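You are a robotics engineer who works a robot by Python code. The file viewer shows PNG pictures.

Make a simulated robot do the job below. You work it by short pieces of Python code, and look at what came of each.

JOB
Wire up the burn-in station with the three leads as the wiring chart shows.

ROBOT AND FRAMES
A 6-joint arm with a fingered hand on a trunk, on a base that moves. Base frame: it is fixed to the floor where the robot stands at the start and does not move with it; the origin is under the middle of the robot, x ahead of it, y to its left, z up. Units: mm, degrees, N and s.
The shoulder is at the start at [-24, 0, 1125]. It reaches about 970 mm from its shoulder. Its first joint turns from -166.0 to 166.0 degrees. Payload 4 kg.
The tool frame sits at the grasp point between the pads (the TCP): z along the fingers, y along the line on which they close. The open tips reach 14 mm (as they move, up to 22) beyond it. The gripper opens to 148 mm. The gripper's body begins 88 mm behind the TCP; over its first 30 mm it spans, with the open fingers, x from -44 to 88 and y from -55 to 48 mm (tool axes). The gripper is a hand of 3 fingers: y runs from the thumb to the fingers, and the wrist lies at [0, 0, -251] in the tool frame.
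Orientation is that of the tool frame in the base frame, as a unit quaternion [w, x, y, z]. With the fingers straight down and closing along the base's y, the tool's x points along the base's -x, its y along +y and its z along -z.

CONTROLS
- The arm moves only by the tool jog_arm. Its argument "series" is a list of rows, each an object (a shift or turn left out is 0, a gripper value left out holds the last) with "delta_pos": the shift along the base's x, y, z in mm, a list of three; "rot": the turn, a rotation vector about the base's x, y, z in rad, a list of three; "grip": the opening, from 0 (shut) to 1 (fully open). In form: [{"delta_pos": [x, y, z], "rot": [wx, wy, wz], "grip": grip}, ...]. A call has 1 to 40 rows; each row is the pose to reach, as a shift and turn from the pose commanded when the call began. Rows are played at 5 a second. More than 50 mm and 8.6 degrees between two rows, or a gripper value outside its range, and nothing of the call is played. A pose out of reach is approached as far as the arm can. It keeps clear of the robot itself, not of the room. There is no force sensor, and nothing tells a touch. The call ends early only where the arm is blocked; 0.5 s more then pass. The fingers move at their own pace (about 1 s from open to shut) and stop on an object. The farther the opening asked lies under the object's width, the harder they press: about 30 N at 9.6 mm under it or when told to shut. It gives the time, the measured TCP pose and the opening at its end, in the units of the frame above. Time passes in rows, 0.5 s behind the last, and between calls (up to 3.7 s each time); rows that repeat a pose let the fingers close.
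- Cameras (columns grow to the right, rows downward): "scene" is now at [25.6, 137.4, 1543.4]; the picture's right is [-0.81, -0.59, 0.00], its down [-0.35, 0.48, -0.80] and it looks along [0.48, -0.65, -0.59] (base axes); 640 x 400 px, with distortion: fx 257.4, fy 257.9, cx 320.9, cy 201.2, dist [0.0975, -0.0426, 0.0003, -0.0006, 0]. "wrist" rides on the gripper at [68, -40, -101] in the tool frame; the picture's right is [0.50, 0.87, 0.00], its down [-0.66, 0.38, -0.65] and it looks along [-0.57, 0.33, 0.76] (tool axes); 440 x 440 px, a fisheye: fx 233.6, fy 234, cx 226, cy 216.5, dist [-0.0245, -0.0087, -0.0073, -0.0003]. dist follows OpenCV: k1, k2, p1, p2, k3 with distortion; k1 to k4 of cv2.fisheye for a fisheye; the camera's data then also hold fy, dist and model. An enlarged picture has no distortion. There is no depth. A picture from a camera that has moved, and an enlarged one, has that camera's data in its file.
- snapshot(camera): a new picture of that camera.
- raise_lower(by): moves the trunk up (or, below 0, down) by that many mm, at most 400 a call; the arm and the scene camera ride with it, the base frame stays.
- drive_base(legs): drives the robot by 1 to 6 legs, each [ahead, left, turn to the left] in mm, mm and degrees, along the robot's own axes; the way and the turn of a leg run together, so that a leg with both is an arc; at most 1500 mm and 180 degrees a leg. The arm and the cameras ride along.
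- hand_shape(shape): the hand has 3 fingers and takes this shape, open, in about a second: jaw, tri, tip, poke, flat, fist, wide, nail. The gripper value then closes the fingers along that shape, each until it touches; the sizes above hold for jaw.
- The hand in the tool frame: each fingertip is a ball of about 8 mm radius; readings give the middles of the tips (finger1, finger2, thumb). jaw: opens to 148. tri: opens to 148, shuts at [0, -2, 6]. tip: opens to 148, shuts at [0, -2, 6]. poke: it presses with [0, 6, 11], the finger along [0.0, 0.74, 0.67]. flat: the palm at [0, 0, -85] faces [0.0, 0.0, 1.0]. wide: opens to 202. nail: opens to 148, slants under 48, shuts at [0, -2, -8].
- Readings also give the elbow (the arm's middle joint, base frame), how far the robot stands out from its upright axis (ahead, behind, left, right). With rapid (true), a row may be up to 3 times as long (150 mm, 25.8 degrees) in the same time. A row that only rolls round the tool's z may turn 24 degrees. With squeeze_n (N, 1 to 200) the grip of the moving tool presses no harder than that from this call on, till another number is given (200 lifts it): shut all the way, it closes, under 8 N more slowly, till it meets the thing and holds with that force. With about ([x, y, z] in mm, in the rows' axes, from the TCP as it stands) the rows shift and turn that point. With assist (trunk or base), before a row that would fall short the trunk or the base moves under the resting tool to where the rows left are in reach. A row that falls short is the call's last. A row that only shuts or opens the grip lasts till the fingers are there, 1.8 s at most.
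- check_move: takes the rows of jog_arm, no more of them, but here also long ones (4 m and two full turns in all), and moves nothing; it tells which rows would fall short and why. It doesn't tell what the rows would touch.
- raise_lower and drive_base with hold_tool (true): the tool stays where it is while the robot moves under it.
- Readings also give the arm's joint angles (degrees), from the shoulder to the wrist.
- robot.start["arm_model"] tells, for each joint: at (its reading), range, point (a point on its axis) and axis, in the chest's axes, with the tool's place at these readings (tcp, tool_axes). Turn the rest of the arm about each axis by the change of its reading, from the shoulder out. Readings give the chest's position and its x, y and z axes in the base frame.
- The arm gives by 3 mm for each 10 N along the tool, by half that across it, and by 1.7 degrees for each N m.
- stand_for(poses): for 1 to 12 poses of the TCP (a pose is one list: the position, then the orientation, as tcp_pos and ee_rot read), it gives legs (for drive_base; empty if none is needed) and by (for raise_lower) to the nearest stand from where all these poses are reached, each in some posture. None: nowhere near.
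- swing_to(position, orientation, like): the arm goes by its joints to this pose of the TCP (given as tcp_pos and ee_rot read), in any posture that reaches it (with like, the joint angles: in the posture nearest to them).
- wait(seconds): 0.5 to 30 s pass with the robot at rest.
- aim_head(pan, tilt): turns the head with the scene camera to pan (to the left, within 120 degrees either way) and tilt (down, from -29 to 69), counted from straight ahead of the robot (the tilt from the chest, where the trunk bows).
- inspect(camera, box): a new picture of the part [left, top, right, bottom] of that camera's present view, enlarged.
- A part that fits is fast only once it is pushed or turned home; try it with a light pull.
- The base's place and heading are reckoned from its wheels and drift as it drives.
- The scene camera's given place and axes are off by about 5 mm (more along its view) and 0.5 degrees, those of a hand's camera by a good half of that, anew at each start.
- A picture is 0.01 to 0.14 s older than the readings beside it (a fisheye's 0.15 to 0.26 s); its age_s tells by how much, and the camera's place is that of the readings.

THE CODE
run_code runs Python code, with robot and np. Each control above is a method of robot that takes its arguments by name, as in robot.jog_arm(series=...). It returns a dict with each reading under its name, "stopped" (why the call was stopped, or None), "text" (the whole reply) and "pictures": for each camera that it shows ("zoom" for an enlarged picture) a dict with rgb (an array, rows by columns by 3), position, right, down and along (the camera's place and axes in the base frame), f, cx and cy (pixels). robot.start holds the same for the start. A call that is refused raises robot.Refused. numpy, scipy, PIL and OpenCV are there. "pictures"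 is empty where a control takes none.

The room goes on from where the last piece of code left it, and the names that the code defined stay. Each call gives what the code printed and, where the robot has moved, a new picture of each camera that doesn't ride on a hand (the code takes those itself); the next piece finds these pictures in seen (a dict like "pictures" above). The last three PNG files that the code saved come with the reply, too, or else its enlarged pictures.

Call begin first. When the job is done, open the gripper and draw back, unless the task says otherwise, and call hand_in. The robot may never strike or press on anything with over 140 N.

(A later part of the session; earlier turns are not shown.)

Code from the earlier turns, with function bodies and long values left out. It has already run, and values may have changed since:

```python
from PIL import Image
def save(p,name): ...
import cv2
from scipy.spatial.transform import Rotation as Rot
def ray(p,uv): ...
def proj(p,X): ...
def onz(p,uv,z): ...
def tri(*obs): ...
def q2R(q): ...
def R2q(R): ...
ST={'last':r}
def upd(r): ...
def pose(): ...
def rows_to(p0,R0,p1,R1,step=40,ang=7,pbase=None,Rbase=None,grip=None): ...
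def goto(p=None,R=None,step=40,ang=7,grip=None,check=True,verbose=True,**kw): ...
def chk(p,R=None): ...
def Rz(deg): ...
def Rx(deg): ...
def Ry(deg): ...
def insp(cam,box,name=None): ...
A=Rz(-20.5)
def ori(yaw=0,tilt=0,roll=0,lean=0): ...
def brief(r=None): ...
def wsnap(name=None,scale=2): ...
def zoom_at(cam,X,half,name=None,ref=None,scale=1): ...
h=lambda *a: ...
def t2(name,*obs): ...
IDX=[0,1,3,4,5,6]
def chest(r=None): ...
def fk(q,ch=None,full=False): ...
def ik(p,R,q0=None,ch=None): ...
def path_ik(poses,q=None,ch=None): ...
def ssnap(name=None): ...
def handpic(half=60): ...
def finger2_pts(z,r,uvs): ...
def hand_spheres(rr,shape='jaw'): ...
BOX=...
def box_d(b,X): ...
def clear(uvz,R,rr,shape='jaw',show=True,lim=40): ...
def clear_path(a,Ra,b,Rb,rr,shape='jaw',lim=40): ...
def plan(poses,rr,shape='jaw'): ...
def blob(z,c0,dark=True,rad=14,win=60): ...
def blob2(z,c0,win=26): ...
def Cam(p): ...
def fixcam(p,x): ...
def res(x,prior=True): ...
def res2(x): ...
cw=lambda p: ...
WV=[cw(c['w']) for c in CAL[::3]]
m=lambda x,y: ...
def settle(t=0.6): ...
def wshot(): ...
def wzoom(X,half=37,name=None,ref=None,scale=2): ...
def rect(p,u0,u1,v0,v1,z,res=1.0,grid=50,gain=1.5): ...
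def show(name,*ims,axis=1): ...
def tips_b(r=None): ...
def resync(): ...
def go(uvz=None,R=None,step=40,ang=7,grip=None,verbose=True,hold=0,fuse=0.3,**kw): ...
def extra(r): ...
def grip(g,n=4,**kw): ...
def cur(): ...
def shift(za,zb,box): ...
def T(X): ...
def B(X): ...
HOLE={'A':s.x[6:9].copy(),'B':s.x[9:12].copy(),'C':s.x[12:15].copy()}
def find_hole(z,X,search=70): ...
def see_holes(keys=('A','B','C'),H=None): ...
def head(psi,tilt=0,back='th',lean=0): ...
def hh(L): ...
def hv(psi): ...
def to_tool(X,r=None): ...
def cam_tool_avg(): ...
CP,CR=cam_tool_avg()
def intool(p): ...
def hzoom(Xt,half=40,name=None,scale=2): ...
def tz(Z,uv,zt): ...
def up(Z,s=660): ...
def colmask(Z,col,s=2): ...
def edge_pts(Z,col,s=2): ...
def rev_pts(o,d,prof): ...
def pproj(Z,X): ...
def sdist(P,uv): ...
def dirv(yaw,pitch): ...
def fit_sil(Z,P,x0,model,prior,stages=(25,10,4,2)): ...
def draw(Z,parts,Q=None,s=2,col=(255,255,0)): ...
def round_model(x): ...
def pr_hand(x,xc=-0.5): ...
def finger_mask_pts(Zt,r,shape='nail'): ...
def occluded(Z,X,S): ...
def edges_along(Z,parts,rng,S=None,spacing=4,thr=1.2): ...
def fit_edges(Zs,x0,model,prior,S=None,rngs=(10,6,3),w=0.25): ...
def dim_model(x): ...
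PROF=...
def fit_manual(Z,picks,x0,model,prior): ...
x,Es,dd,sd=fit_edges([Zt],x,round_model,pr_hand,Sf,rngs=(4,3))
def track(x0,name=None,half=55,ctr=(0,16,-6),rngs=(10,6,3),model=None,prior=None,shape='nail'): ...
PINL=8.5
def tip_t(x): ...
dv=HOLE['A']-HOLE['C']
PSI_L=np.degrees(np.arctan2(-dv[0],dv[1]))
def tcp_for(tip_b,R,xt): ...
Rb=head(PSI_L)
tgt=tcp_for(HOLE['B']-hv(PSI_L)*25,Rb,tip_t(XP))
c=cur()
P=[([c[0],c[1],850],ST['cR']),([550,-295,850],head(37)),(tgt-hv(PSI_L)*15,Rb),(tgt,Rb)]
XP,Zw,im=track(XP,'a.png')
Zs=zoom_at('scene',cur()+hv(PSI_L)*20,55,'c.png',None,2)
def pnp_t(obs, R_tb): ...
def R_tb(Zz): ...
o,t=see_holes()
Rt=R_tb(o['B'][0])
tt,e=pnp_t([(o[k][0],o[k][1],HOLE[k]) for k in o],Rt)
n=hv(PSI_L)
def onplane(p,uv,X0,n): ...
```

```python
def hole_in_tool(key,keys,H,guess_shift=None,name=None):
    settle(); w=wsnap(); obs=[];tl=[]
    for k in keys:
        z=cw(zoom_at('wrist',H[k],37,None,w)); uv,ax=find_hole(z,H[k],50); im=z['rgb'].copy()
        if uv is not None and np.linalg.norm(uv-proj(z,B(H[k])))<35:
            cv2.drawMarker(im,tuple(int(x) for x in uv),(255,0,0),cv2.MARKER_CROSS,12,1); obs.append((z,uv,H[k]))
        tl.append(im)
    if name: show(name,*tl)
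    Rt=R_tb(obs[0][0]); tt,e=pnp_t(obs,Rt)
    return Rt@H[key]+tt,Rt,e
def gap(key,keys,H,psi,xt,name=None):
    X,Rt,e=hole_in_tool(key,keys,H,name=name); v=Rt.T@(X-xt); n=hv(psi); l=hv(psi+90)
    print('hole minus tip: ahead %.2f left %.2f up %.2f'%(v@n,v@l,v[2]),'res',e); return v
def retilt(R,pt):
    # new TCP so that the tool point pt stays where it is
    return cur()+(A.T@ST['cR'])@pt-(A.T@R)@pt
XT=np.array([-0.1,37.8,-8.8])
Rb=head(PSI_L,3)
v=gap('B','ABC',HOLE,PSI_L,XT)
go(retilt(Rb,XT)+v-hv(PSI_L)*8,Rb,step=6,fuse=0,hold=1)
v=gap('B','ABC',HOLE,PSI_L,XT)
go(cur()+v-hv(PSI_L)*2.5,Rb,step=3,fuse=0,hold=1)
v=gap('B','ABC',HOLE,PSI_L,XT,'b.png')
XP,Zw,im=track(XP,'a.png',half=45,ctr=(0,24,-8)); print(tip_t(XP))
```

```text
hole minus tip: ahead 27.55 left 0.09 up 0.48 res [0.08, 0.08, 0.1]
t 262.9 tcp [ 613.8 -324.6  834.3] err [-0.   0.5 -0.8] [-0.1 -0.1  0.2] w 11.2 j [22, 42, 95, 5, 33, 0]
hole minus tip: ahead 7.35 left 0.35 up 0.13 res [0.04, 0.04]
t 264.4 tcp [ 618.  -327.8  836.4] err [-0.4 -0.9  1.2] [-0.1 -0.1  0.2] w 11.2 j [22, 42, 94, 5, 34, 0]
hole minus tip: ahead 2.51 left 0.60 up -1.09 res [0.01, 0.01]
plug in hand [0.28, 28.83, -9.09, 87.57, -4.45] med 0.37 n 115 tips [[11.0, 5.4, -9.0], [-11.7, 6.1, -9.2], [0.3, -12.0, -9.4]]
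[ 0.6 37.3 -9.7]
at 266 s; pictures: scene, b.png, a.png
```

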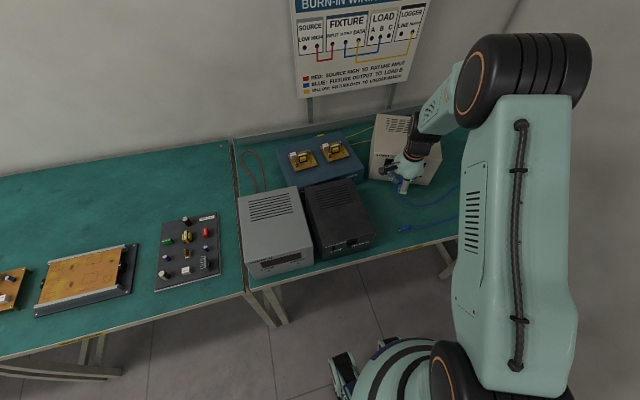

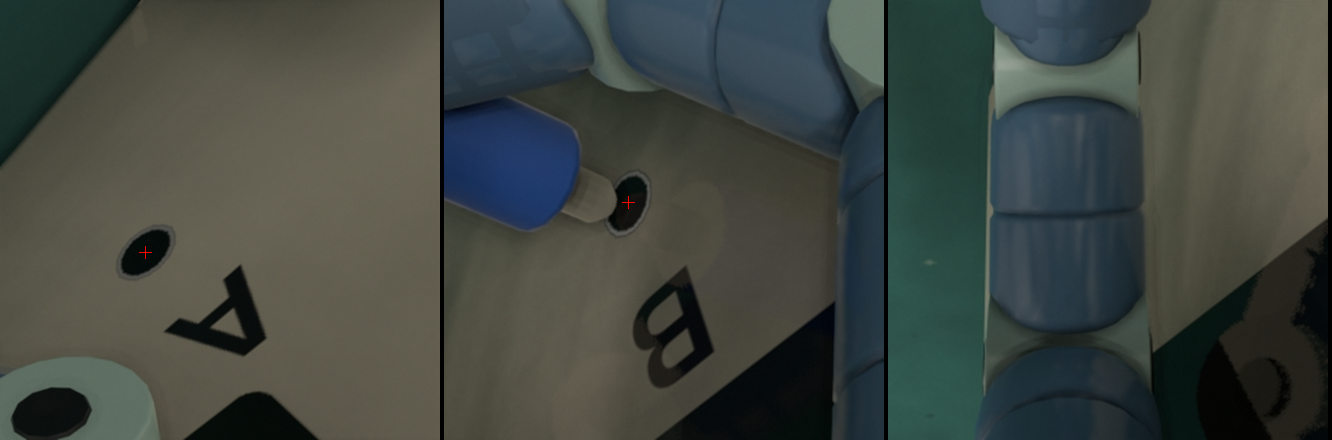

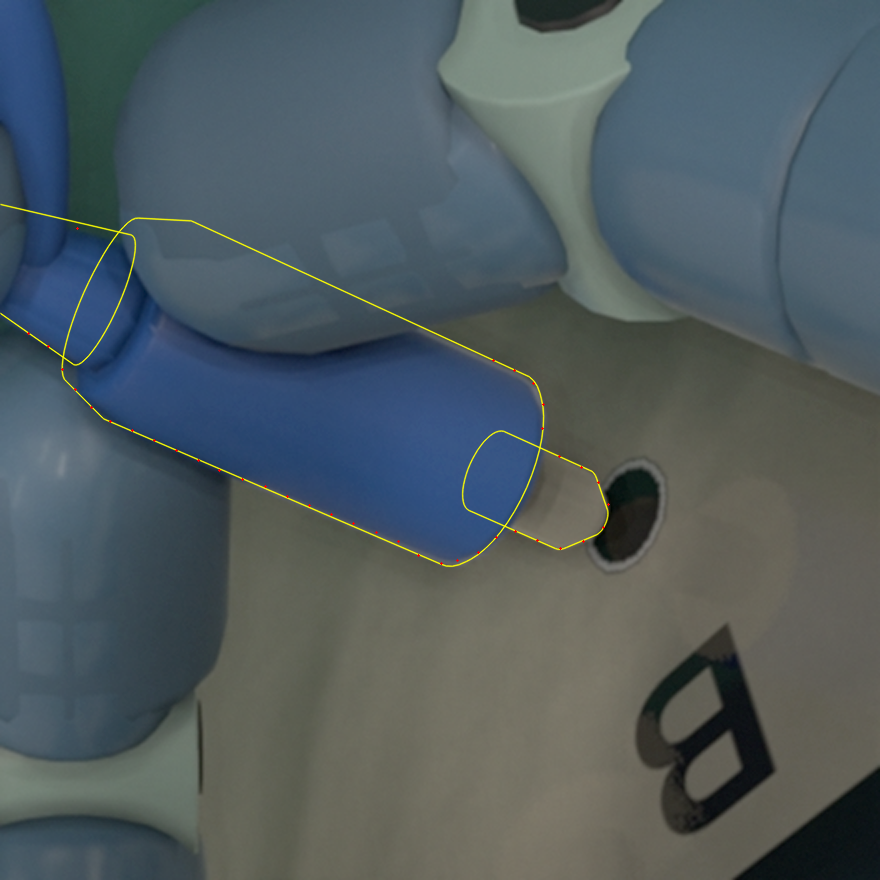

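```python
n=hv(PSI_L); l=hv(PSI_L+90); zz=np.array([0,0,1.])
go(cur()+l*0.3-zz*1.3+n*1.0,Rb,step=1.5,fuse=0,hold=1)
XT=np.array([0.2,37.5,-9.2])
v=gap('B','AB',HOLE,PSI_L,XT)
Zb_=hzoom([0,24,-8],45)
go(cur()+v+n*3,Rb,step=1.5,fuse=0,hold=1)
settle(); Zc_=hzoom([0,24,-8],45)
show('a.png',up(Zb_),up(Zc_))
o,t=see_holes(('A',)); 
def depth_from_A(k='A',key='B',H=HOLE,zplane=None):
    o,t=see_holes((k,),H); z,uv=o[k]; print('A seen at',onplane(z,uv,H[k],n),'vs',H[k])
depth_from_A()
```

```text
t 266.2 tcp [ 619.9 -326.1  835.3] err [0.5 1.  1.4] [-0.1 -0.1  0.2] w 11.2 j [22, 43, 94, 5, 34, 0]
hole minus tip: ahead -371.20 left 32.91 up 407.83 res [0.0]
t 271.8 tcp [ 599.6 -316.5  859.6] err [ 0.2 -1.2  0.2] [-0.1 -0.1  0.2] w 11.2 j [22, 37, 99, 5, 33, 0]
t 276.8 tcp [ 579.2 -305.3  885. ] err [-0.4 -1.8  0.1] [-0.1 -0.1  0.2] w 11.2 j [21, 32, 104, 4, 33, 1]
t 281.7 tcp [ 559.8 -292.   911.2] err [ 0.1 -0.2  0.8] [-0.1 -0.1  0.2] w 11.2 j [21, 27, 109, 4, 34, 1]
t 286.7 tcp [ 539.1 -280.8  936.6] err [-0.7 -0.8  0.7] [-0.1 -0.1  0.2] w 11.2 j [21, 22, 113, 4, 35, 2]
t 291.6 tcp [ 519.7 -268.5  961.2] err [-0.2 -0.3 -0.2] [-0.1 -0.1  0.2] w 11.2 j [20, 16, 117, 4, 36, 2]
t 296.7 tcp [ 500.  -256.8  986.2] err [ 0.  -0.2 -0.7] [-0.1 -0.1  0.2] w 11.2 j [20, 11, 120, 4, 39, 3]
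t 301.5 tcp [ 479.  -244.2 1012.3] err [-1.1  0.5 -0.1] [-0.1 -0.1  0.2] w 11.2 j [19, 5, 123, 3, 41, 4]
t 306.5 tcp [ 460.4 -232.7 1038.1] err [0.2 0.3 0.2] [-0.1 -0.1  0.2] w 11.2 j [19, 0, 125, 3, 45, 5]
t 311.5 tcp [ 440.  -220.6 1063.5] err [-0.4  0.7  0.1] [-0.1 -0.1  0.2] w 11.1 j [18, -6, 127, 2, 49, 6]
t 316.6 tcp [ 420.8 -209.2 1089.4] err [0.3 0.3 0.6] [-0.1 -0.1  0.2] w 11.1 j [17, -11, 128, 2, 53, 7]
t 321.4 tcp [ 399.6 -197.8 1114.2] err [-0.9 -0.  -0.1] [-0.1 -0.1  0.2] w 11.1 j [16, -16, 128, 2, 57, 8]
t 326.4 tcp [ 379.9 -187.9 1139.7] err [-0.8 -1.9 -0.1] [-0.1 -0.1  0.2] w 11.1 j [15, -21, 128, 2, 63, 10]
t 331.3 tcp [ 361.6 -174.7 1165.9] err [ 0.9 -0.5  0.6] [-0.1 -0.1  0.2] w 11.1 j [13, -26, 128, 1, 68, 12]
t 336.3 tcp [ 340.9 -161.7 1190.2] err [-0.   0.8 -0.6] [-0.1 -0.1  0.2] w 11.1 j [12, -31, 127, 1, 74, 14]
t 341.3 tcp [ 319.9 -151.5 1216.3] err [-1.  -0.7  0. ] [-0.1 -0.1  0.2] w 11.1 j [9, -34, 125, 0, 79, 16]
t 346.2 tcp [ 301.2 -139.  1243.4] err [ 0.1 -0.   1.6] [-0.1 -0.1  0.2] w 11.1 j [6, -38, 123, 0, 85, 19]
A seen at [ 679.7 -287.7  848.8] vs [ 680.9 -285.1  844.9]
at 348 s; pictures: scene, a.png
```

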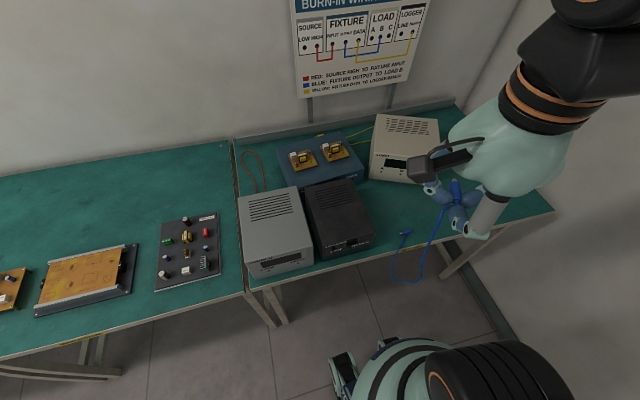

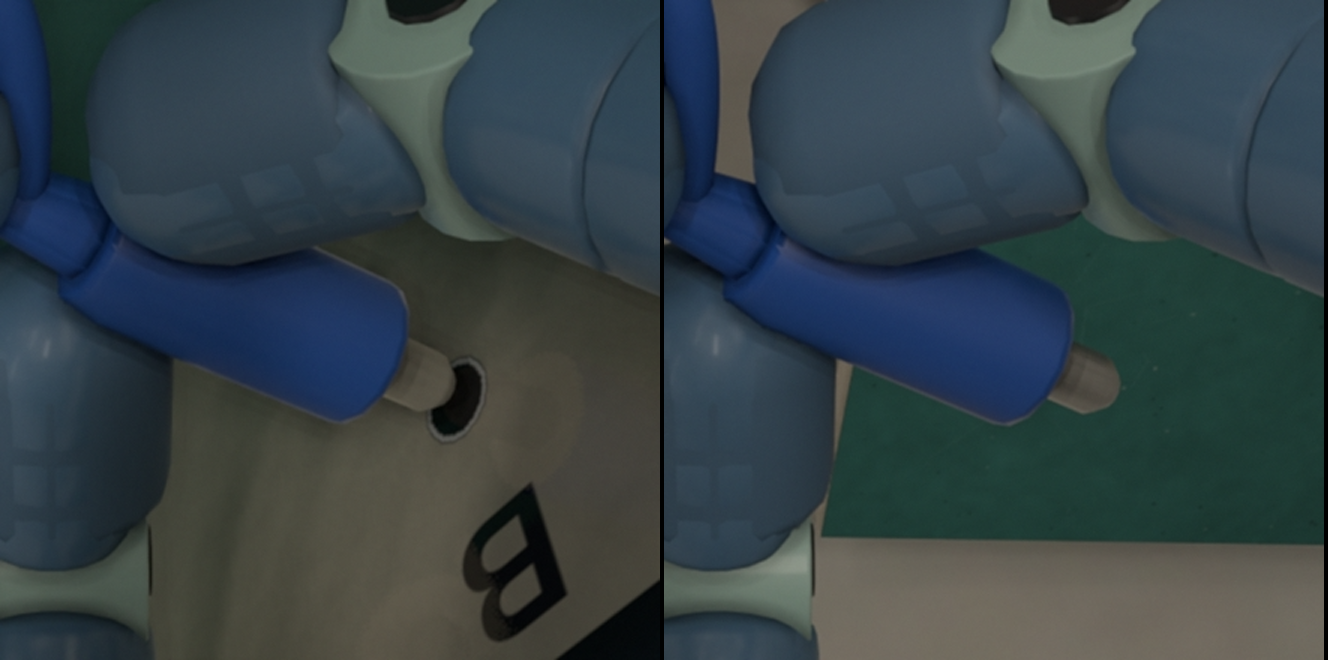

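```python
def nudge(d,R=None,lim=15,**kw):
    d=np.array(d,float); assert np.linalg.norm(d)<=lim,('nudge too large',d)
    kw.setdefault('step',1.5); kw.setdefault('fuse',0); kw.setdefault('hold',1)
    return go(cur()+d,R,**kw)
_pnp=pnp_t
def pnp_t(obs,R):
    assert len(obs)>=2,'need two points'
    return _pnp(obs,R)
z=insp('scene',[360,170,500,300]); Image.fromarray(up(z,1100)).save('a.png')
w=wsnap('b.png')
```

```text
at 348 s; pictures: a.png, b.png
```

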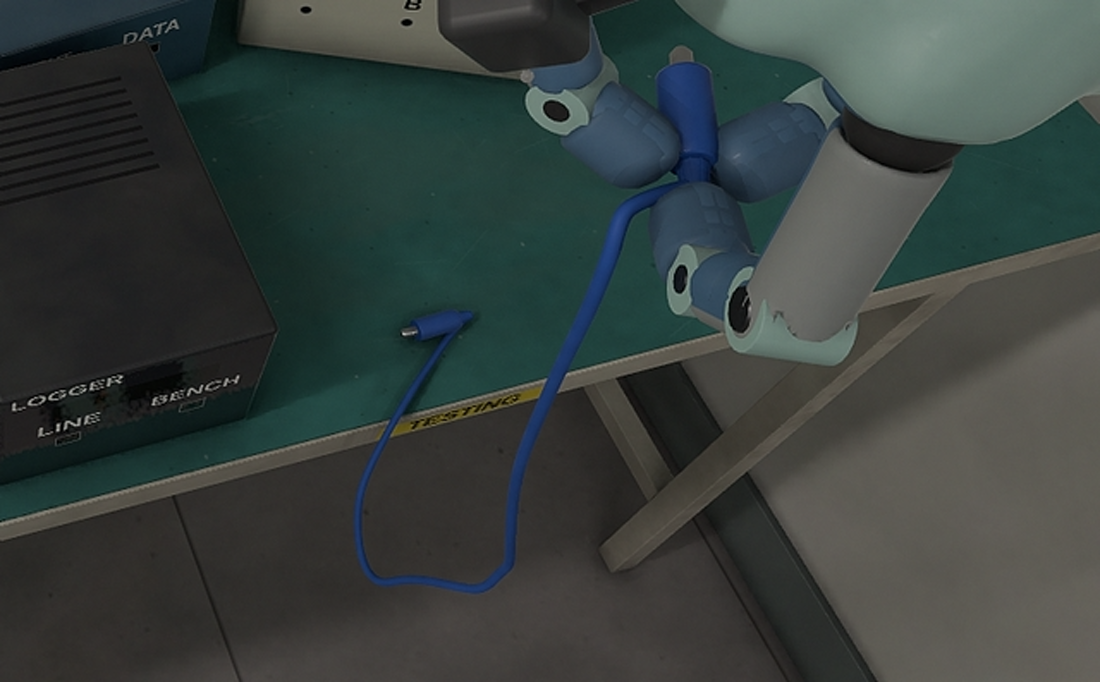

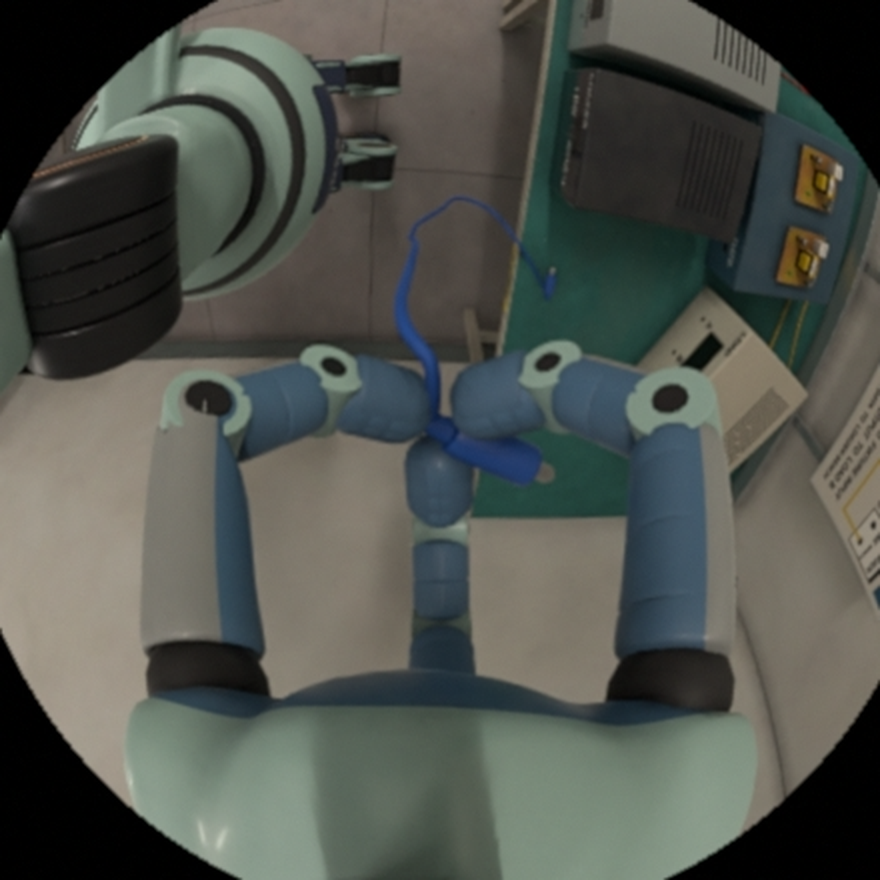

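```python
P=[([480,-330,1330],head(-25,30)),([650,-480,1350],head(-25,50)),([560,-600,1050],head(-25,20)),([520,-560,900],head(-25,10)),([540,-400,870],head(-25,3)),([580,-310,840],Rb)]
plan(P,14,'nail')
```

```text
[ 480. -330. 1330.] [ 37.2 -17.1   0.   99.4  11.2  62.2 -13.3] True
   clear {}
[ 650. -480. 1350.] [ 41.    7.6   0.   77.8  23.4  41.4 -24.3] True
   clear {}
[ 560. -600. 1050.] [ 51.2  33.    0.   77.4  19.3  48.  -35.8] True
   clear {}
[ 520. -560.  900.] [ 48.5  40.9   0.   88.   15.6  37.8 -34.4] True
   clear {}
[ 540. -400.  870.] [ 33.   35.6   0.  102.3   8.3  33.  -14.5] True
   clear {'load': (27.7, 'f1.0')}
[ 580. -310.  840.] [ 21.7  37.9   0.  103.3   5.4  28.9  -0.5] True
   clear {'load': (37.1, 'palm'), 'table': (36.5, 'th.2')}
at 348 s; pictures: none, as the robot has not moved
```

```python
go(*P[0],step=15,ang=4); go(*P[1],step=12,ang=4,hold=3)
z=insp('scene',[340,100,600,290]); Image.fromarray(up(z,1100)).save('a.png')
w=wsnap('b.png')
```

```text
SHORT/STOPPED clock: 351.4
tcp_pos: [311.2, -428.4, 1313.9]
ee_rot: [0.192, 0.906, 0.369, 0.079]
width: 11.1
shape: nail
fingertips: [[11.0, 5.4, -9.0], [-11.7, 6.1, -9.2], [0.3, -12.0, -9.4]]
joint angles: [33.7, -22.0, 0.0, 104.2, 7.9, 67.6, -8.9]
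elbow: [30.6, -77.5, 1496.5]
out of reach, approached as far as the arm can: row 16 (row 16: the arm would meet the robot's body; short by 16.0 mm and 2.0 degrees)
joints allow a turn about the tool's z of: [0.0, -160.0]
trunk travel left (down, up): [-275.0, 42.0]
robot x, y, heading: [73.7, -157.3, -20.5]
stands out: [362.0, 278.0, 349.0, 260.0]
chest position: [21.0, -136.4, 1130.1]
chest axes: [[0.9288, -0.3461, -0.1323], [0.3492, 0.9371, 0.0], [0.1239, -0.0462, 0.9912]]
head pan, tilt: [-15.0, 55.1]
t 351.4 tcp [ 442.4 -289.6 1313.9] err [-37.6  40.4 -16.1] [ 2.6  5.4 -0.2] w 11.1 j [34, -22, 104, 8, 68, -9]
  !! out of reach, approached as far as the arm can: row 16 (row 16: the arm would meet the robot's body; short by 16.0 mm and 2.0 degrees)
SHORT/STOPPED clock: 351.9
tcp_pos: [311.1, -428.2, 1313.9]
ee_rot: [0.193, 0.906, 0.369, 0.078]
width: 11.1
shape: nail
fingertips: [[11.0, 5.4, -9.0], [-11.7, 6.1, -9.2], [0.3, -12.0, -9.4]]
joint angles: [33.7, -22.1, 0.0, 104.3, 7.8, 67.5, -8.8]
elbow: [32.8, -76.0, 1497.4]
out of reach, approached as far as the arm can: row 1 (row 1: the arm would meet the robot's body; short by 12.0 mm and 1.0 degrees)
joints allow a turn about the tool's z of: [0.0, -160.0]
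trunk travel left (down, up): [-275.0, 42.0]
robot x, y, heading: [73.7, -157.3, -20.5]
stands out: [362.0, 278.0, 349.0, 260.0]
chest position: [21.0, -136.4, 1130.1]
chest axes: [[0.9288, -0.3461, -0.1322], [0.3492, 0.9371, 0.0], [0.1239, -0.0462, 0.9912]]
head pan, tilt: [-15.0, 55.1]
t 351.9 tcp [ 442.2 -289.5 1313.9] err [-207.8  190.5  -36.1] [11.  23.5 -0.2] w 11.1 j [34, -22, 104, 8, 68, -9]
  !! out of reach, approached as far as the arm can: row 1 (row 1: the arm would meet the robot's body; short by 12.0 mm and 1.0 degrees)
at 353 s; pictures: scene, a.png, b.png
```

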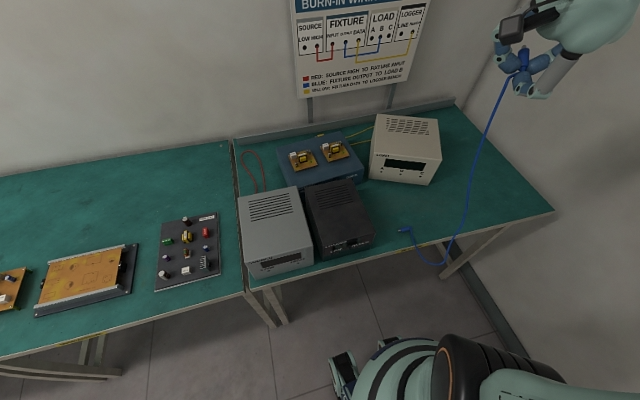

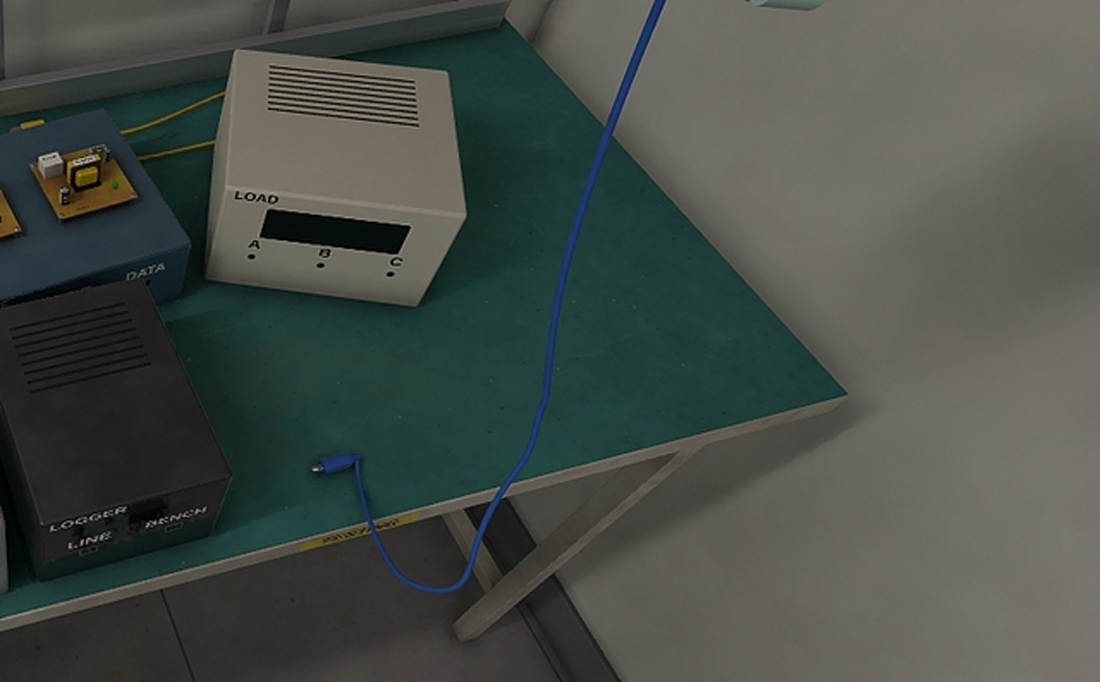

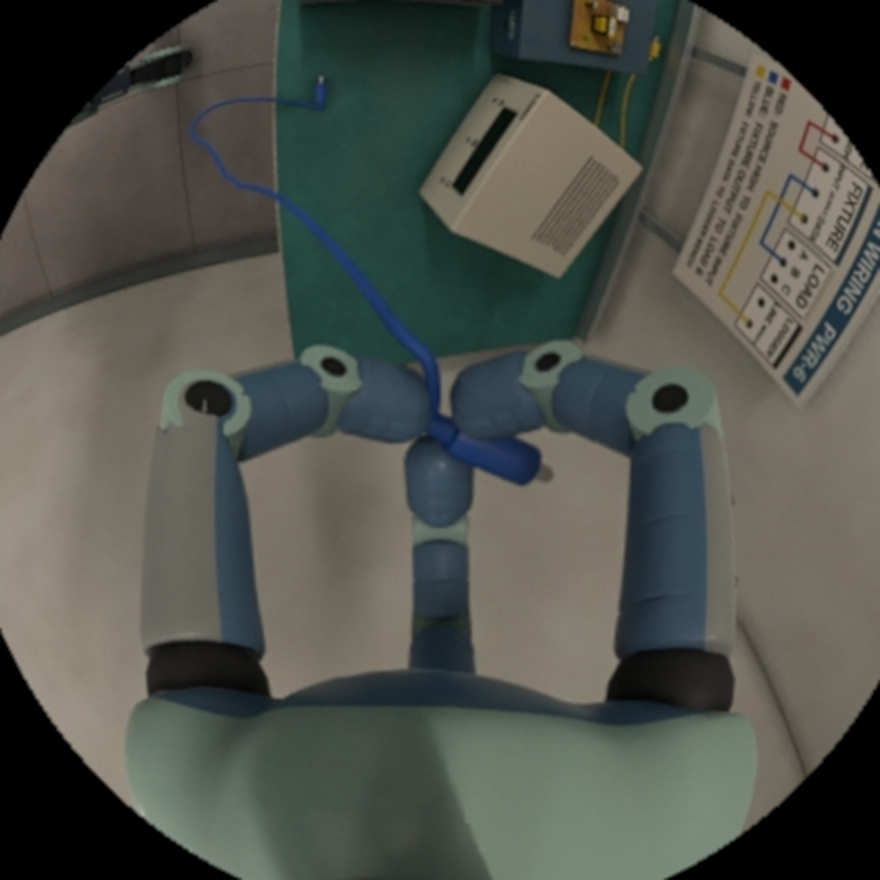

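```python
_go=go
class Short(Exception): pass
def go(uvz=None,R=None,step=40,ang=7,grip=None,verbose=True,hold=0,fuse=0.3,**kw):
    p0,R0=ST['cp'],ST['cR']; p=p0.copy() if uvz is None else B(uvz); R=R0.copy() if R is None else R
    rows=rows_to(p0,R0,p,R,step,ang,grip=grip); rows+= [rows[-1]]*hold
    assert len(rows)<=80,'too many rows'
    if len(rows)>40:
        rv=Rot.from_matrix(R@R0.T).as_rotvec()
        go(T((p0+p)/2),Rot.from_rotvec(rv/2).as_matrix()@R0,step,ang,grip,verbose,0,0,**kw)
        return go(T(p),R,step,ang,grip,verbose,hold,fuse,**kw)
    r=upd(robot.jog_arm(series=rows,**kw))
    pm,Rm=pose(); e=pm-p; er=Rot.from_matrix(Rm@R.T).as_rotvec()
    if bool(r['stopped']) or 'out of reach' in r['text']:
        resync(); print('SHORT/STOPPED',r['stopped'],T(pm)); extra(r); raise Short()
    ST['cp']=p+fuse*e; ST['cR']=Rot.from_rotvec(fuse*er).as_matrix()@R
    if verbose: print('t',r['clock'],'tcp',T(pm),'err',e@A,np.degrees(er)@A,'w',r['width'],'j',np.round(r['joint angles']).astype(int)[IDX].tolist()); extra(r)
    return r
def chkp(P):
    pb,Rb_=ST['cp'],ST['cR']; p0,R0=pb,Rb_; rows=[]
    for a,R in P:
        rows+=rows_to(p0,R0,B(a),R,90,20,pb,Rb_); p0,R0=B(a),R
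    r=robot.check_move(series=rows[:40]); print(len(rows),r['text'].split('\n')[0]); return 'every row' in r['text']
P=[([560,-300,1300],head(-25,25)),([700,-430,1340],head(-25,45))]
chkp(P)
```

```text
5 every row is in reach
at 353 s; pictures: scene
```

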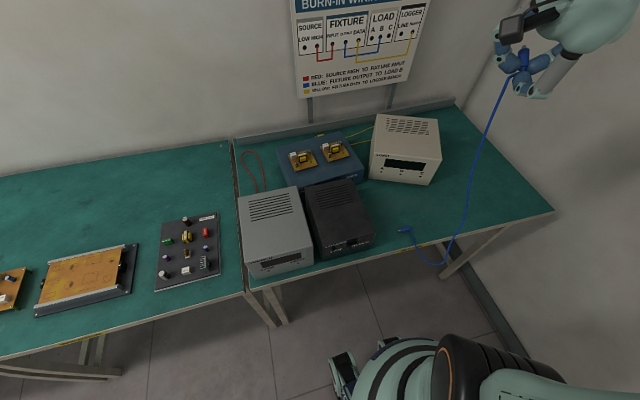

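```python
go(*P[0],step=12,ang=4); go(*P[1],step=12,ang=4,hold=3)
z=insp('scene',[340,100,600,290]); Image.fromarray(up(z,1100)).save('a.png')
w=wsnap('b.png')
```

```text
t 355.3 tcp [ 557.7 -300.1 1299.6] err [-2.3 -0.1 -0.4] [-0.1 -0.3  0.4] w 11.1 j [24, -7, 92, 3, 63, 1]
t 359.6 tcp [ 700.1 -430.3 1338.5] err [ 0.1 -0.3 -1.5] [-0.3 -0.4  0.1] w 11.1 j [32, 12, 70, 10, 46, -9]
at 361 s; pictures: scene, a.png, b.png
```

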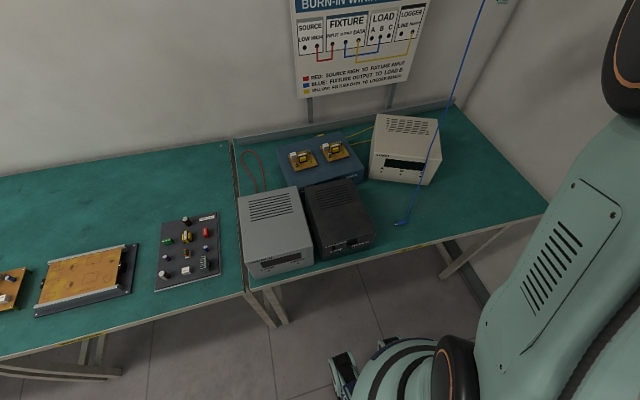

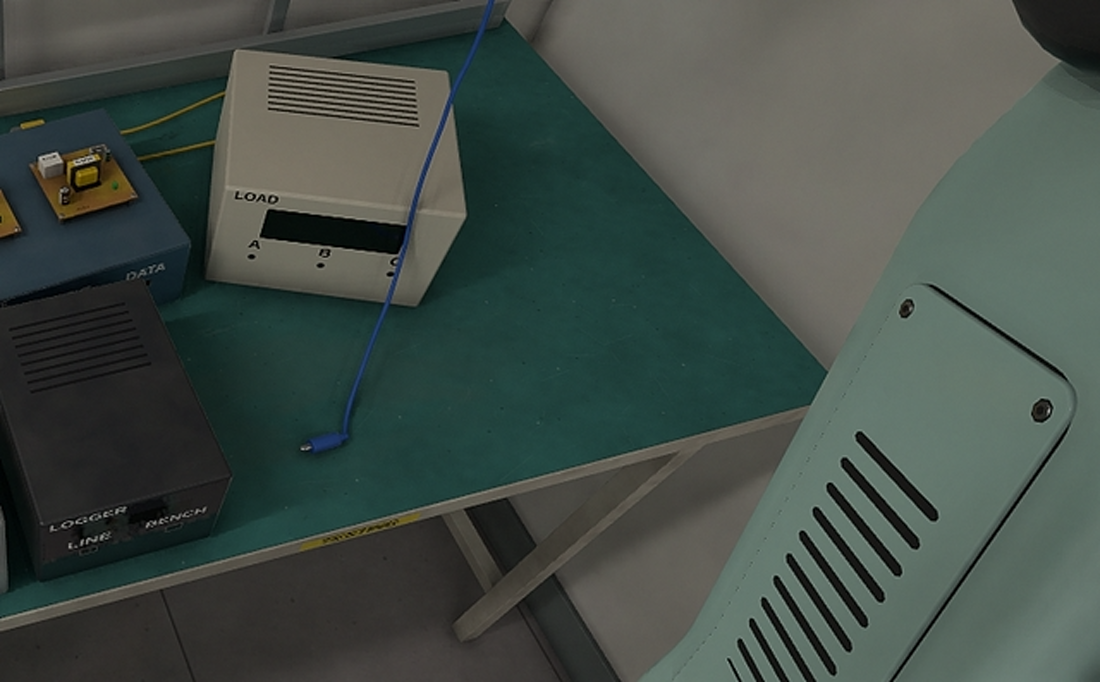

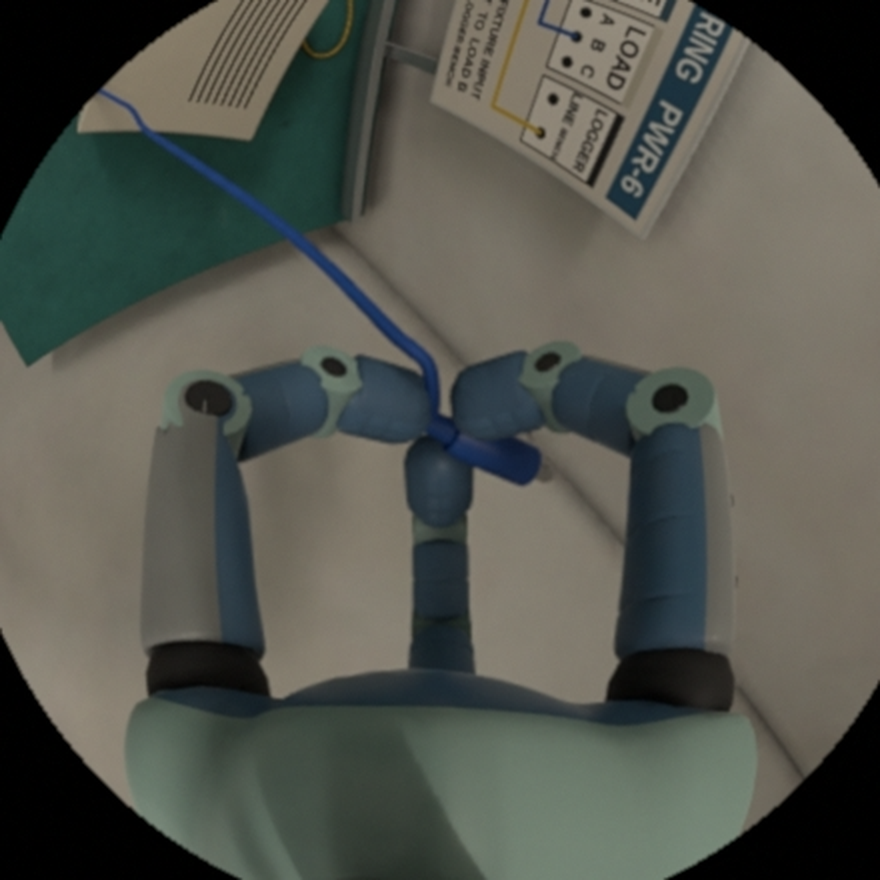

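```python
Rb=head(PSI_L,3)
tgt=tcp_for(HOLE['B']-hv(PSI_L)*25,Rb,XT)
P=[([590,-600,1180],head(-25,30)),([540,-660,1020],head(-25,20)),([530,-560,900],head(-25,10)),([535,-400,870],head(-25,3)),(tgt-hv(PSI_L)*20,Rb),(tgt,Rb)]
BOX['load']['top']=926
plan(P,14,'nail')
if chkp(P):
    for a in P[:-1]: go(*a,step=14,ang=4)
    go(*P[-1],step=6,hold=1)
    XP,Zw,im=track(XP,'a.png'); print(tip_t(XP))
    z=insp('scene',[340,100,600,290]); Image.fromarray(up(z,1100)).save('b.png')
    v=gap('B','ABC',HOLE,PSI_L,XT)
```

```text
[ 590. -600. 1180.] [ 51.7  26.2   0.   70.2  22.9  53.1 -34.7] True
   clear {}
[ 540. -660. 1020.] [ 55.8  40.9   0.   69.   21.1  50.  -41. ] True
   clear {}
[ 530. -560.  900.] [ 47.7  41.7   0.   86.2  15.1  38.6 -33. ] True
   clear {}
[ 535. -400.  870.] [ 33.3  35.2   0.  103.2   8.5  32.5 -15. ] True
   clear {'load': (26.4, 'f1.0')}
[ 578.6 -309.3  833.6] [ 21.6  38.5   0.  103.5   5.5  28.   -0.6] True
   clear {'load': (39.0, 'palm'), 'table': (30.1, 'th.2')}
[ 596.7 -317.9  833.6] [21.8 40.4  0.  99.   5.1 30.6 -0.3] True
   clear {'load': (19.4, 'palm'), 'table': (30.1, 'th.2')}
12 every row is in reach
t 364.7 tcp [ 589.8 -600.2 1180.1] err [-0.2 -0.2  0.1] [-0.2 -0.4  0.2] w 10.8 j [52, 26, 71, 23, 53, -35]
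t 367.8 tcp [ 540.5 -659.  1019.3] err [ 0.5  1.  -0.7] [-0.  -0.   0.1] w 10.8 j [56, 41, 69, 21, 50, -41]
t 370.7 tcp [ 527.  -561.2  900.9] err [-3.  -1.2  0.9] [ 0.2  0.  -0. ] w 10.8 j [48, 42, 86, 15, 39, -33]
t 373.4 tcp [ 534.1 -398.4  870. ] err [-0.9  1.6  0. ] [ 0.1 -0.1 -0.2] w 10.8 j [33, 35, 104, 9, 32, -15]
t 375.4 tcp [ 579.6 -308.9  832.7] err [ 1.   0.4 -0.9] [ 0.1 -0.1  0.3] w 10.7 j [22, 38, 104, 6, 28, -1]
t 376.6 tcp [ 597.4 -318.8  833.4] err [ 0.8 -0.9 -0.2] [-0.2  0.3 -0.1] w 10.7 j [22, 40, 99, 5, 31, 0]
plug in hand [-0.6, 29.51, -8.38, 89.96, -1.99] med 0.44 n 94 tips [[11.0, 5.4, -9.0], [-12.1, 4.7, -9.0], [0.2, -12.8, -9.4]]
[-0.6 38.  -8.7]
hole minus tip: ahead 25.46 left 1.04 up 1.54 res [0.04, 0.06, 0.04]
at 378 s; pictures: scene, a.png, b.png
```

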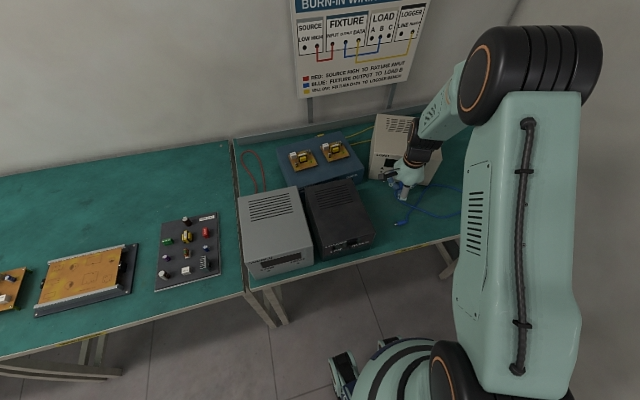

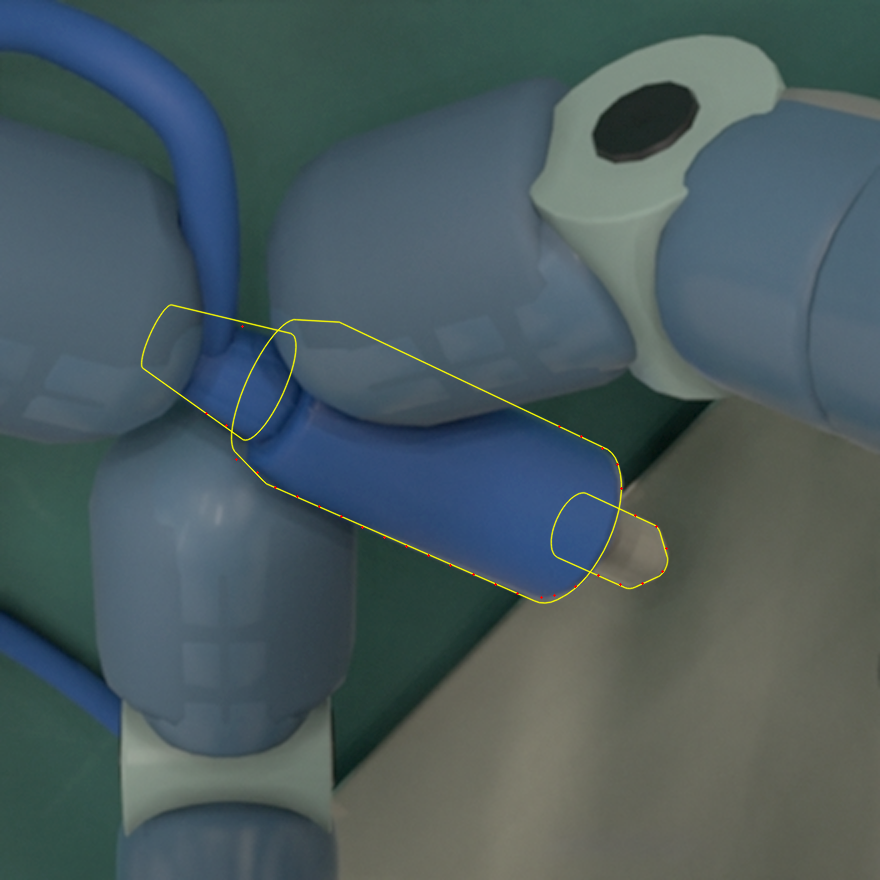

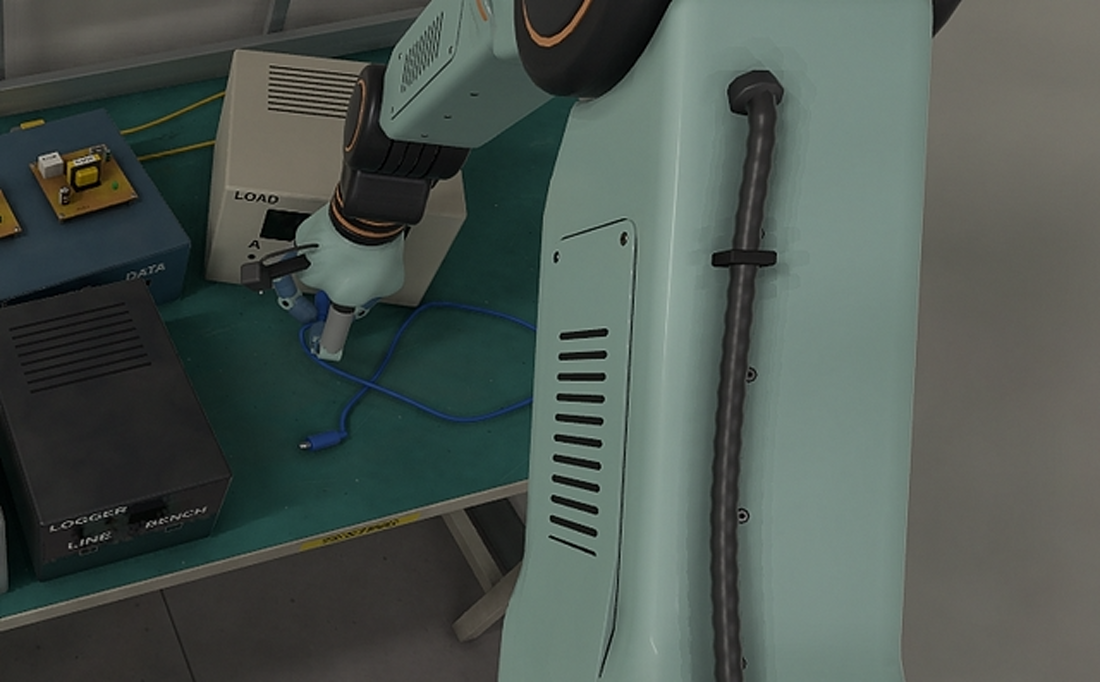

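```python
XT=np.array([-0.3,37.8,-8.9])
v=gap('B','ABC',HOLE,PSI_L,XT)
nudge(v-n*9,lim=20,step=4)
v=gap('B','AB',HOLE,PSI_L,XT)
nudge(v-n*4,lim=8)
v=gap('B','AB',HOLE,PSI_L,XT)
XP,Zw,im=track(XP,'a.png',half=45,ctr=(0,24,-8)); print(tip_t(XP))
```

```text
hole minus tip: ahead 25.13 left 1.54 up 1.85 res [0.04, 0.06, 0.04]
t 379.7 tcp [ 610.7 -326.1  835.2] err [-1.4 -2.4 -0.2] [-0.1  0.1 -0.1] w 10.7 j [22, 42, 95, 4, 33, 0]
hole minus tip: ahead 9.58 left 0.87 up -0.39 res [0.04, 0.04]
t 381.4 tcp [ 617.6 -325.3  835.5] err [0.  0.1 0.5] [-0.1  0.  -0.1] w 10.7 j [22, 42, 94, 4, 34, 1]
hole minus tip: ahead 3.35 left -1.18 up -0.62 res [0.01, 0.01]
plug in hand [-0.69, 29.67, -8.18, 89.24, -2.99] med 0.52 n 116 tips [[11.0, 5.4, -9.0], [-12.1, 4.7, -9.0], [0.2, -12.8, -9.4]]
[-0.6 38.2 -8.6]
at 383 s; pictures: scene, a.png
```

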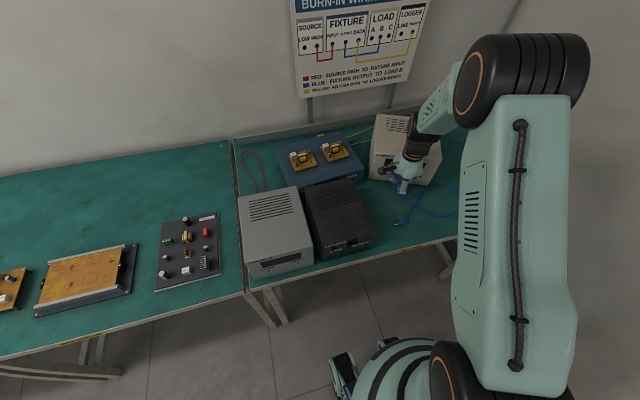

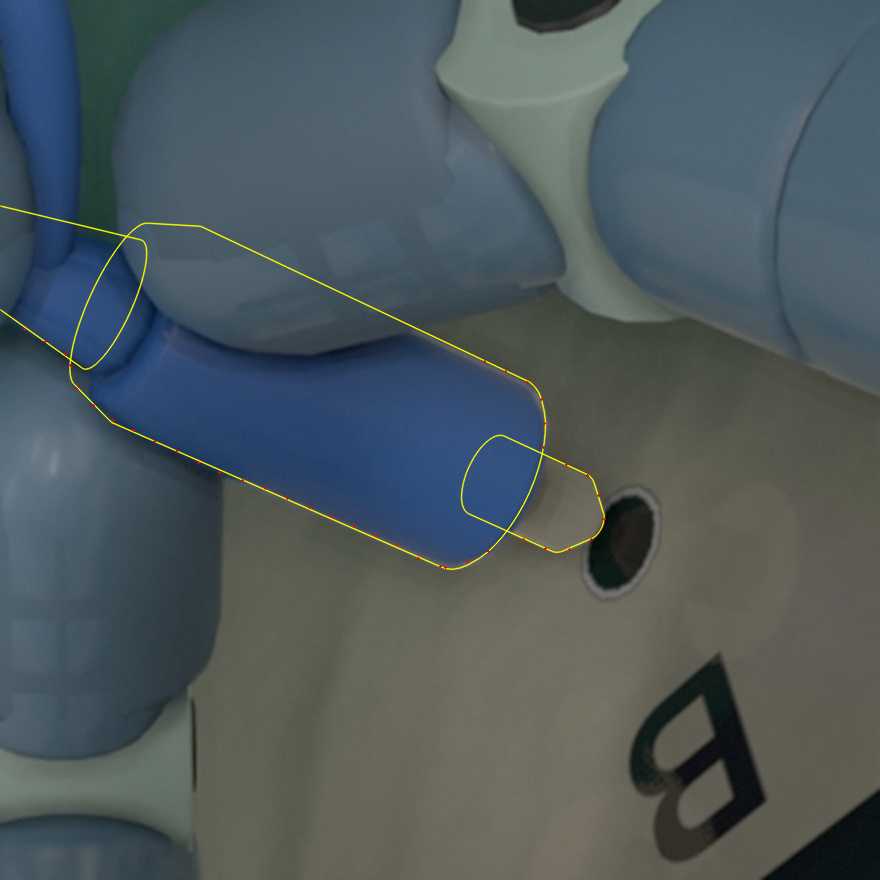

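```python
nudge(-l*0.9-zz*0.4+n*0.5)
v=gap('B','AB',HOLE,PSI_L,XT)
assert np.linalg.norm(v)<5
ims=[up(hzoom([0,24,-8],45),440)]
nudge(0.5*(v-n*(v@n))+n*(v@n+1.5)); settle(); ims.append(up(hzoom([0,24,-8],45),440))
r=nudge(n*2); settle(); ims.append(up(hzoom([0,24,-8],45),440)); print(r['fingertips'])
show('a.png',*ims)
```

```text
t 383.1 tcp [ 617.7 -325.4  834.5] err [ 0.1  0.9 -0.1] [-0.1  0.  -0.1] w 10.7 j [22, 42, 94, 4, 34, 0]
hole minus tip: ahead 3.10 left -0.17 up 0.42 res [0.01, 0.01]
t 384.9 tcp [ 619.9 -328.1  834.9] err [-1.8  0.3  0.1] [-0.3 -0.1  0. ] w 10.8 j [22, 43, 93, 4, 34, 1]
t 386.2 tcp [ 622.7 -327.8  835.3] err [-0.8  1.4  0.5] [-0.4 -0.4 -0.1] w 10.7 j [22, 43, 93, 4, 34, 1]
[[11.6, 3.9, -9.0], [-12.1, 4.7, -9.0], [1.2, -11.4, -9.1]]
at 387 s; pictures: scene, a.png
```

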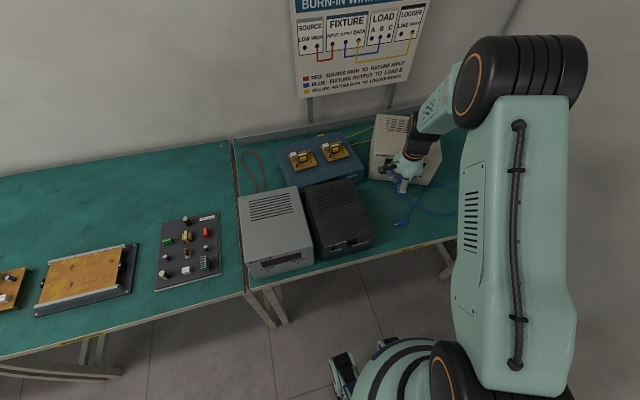

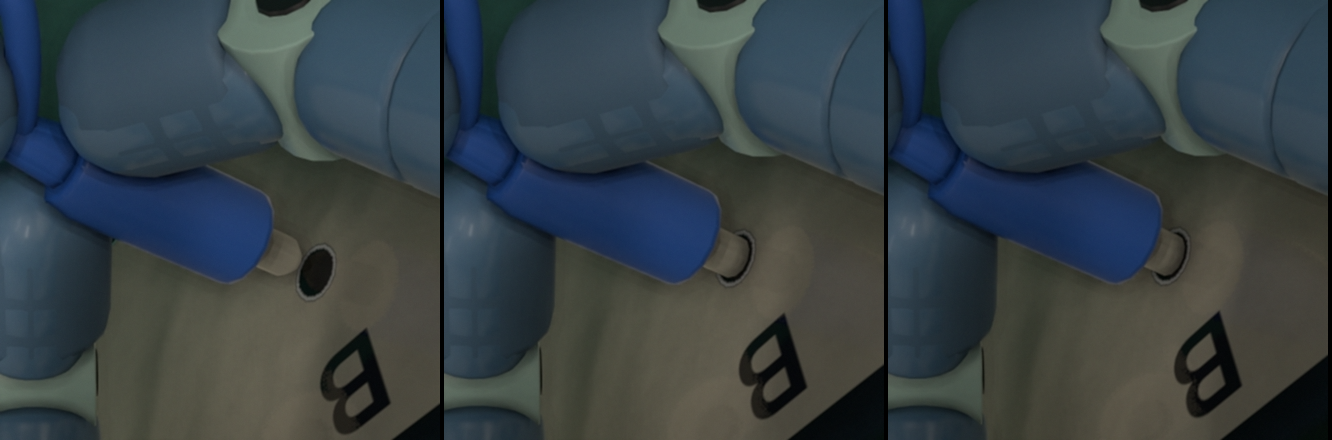

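```python
PIN=np.array([0,6,-8.5])
ims=[]
for th,adv,upz in ((6,1.5,1.2),(9,1.7,1.0)):
    R=head(PSI_L,th)
    r=go(retilt(R,PIN)+n*adv+zz*upz,R,step=1.0,ang=1.0,fuse=0,hold=1); settle(); print(r['fingertips'])
    ims.append(up(hzoom([0,18,-8],50),660))
show('a.png',*ims)
```

```text
t 388.0 tcp [ 623.1 -328.7  834.3] err [-2.2  1.4 -1.5] [0.1 0.2 0.1] w 10.7 j [22, 42, 95, 5, 30, 0]
[[11.6, 3.9, -9.0], [-12.1, 4.7, -9.0], [-0.6, -12.7, -8.7]]
t 389.8 tcp [ 624.7 -330.1  835.2] err [-2.6  1.  -1.3] [ 0.2  0.2 -0.1] w 10.9 j [22, 41, 98, 5, 26, 0]
[[11.6, 3.9, -9.0], [-11.8, 3.9, -8.5], [-0.6, -12.7, -8.7]]
at 390 s; pictures: scene, a.png
```

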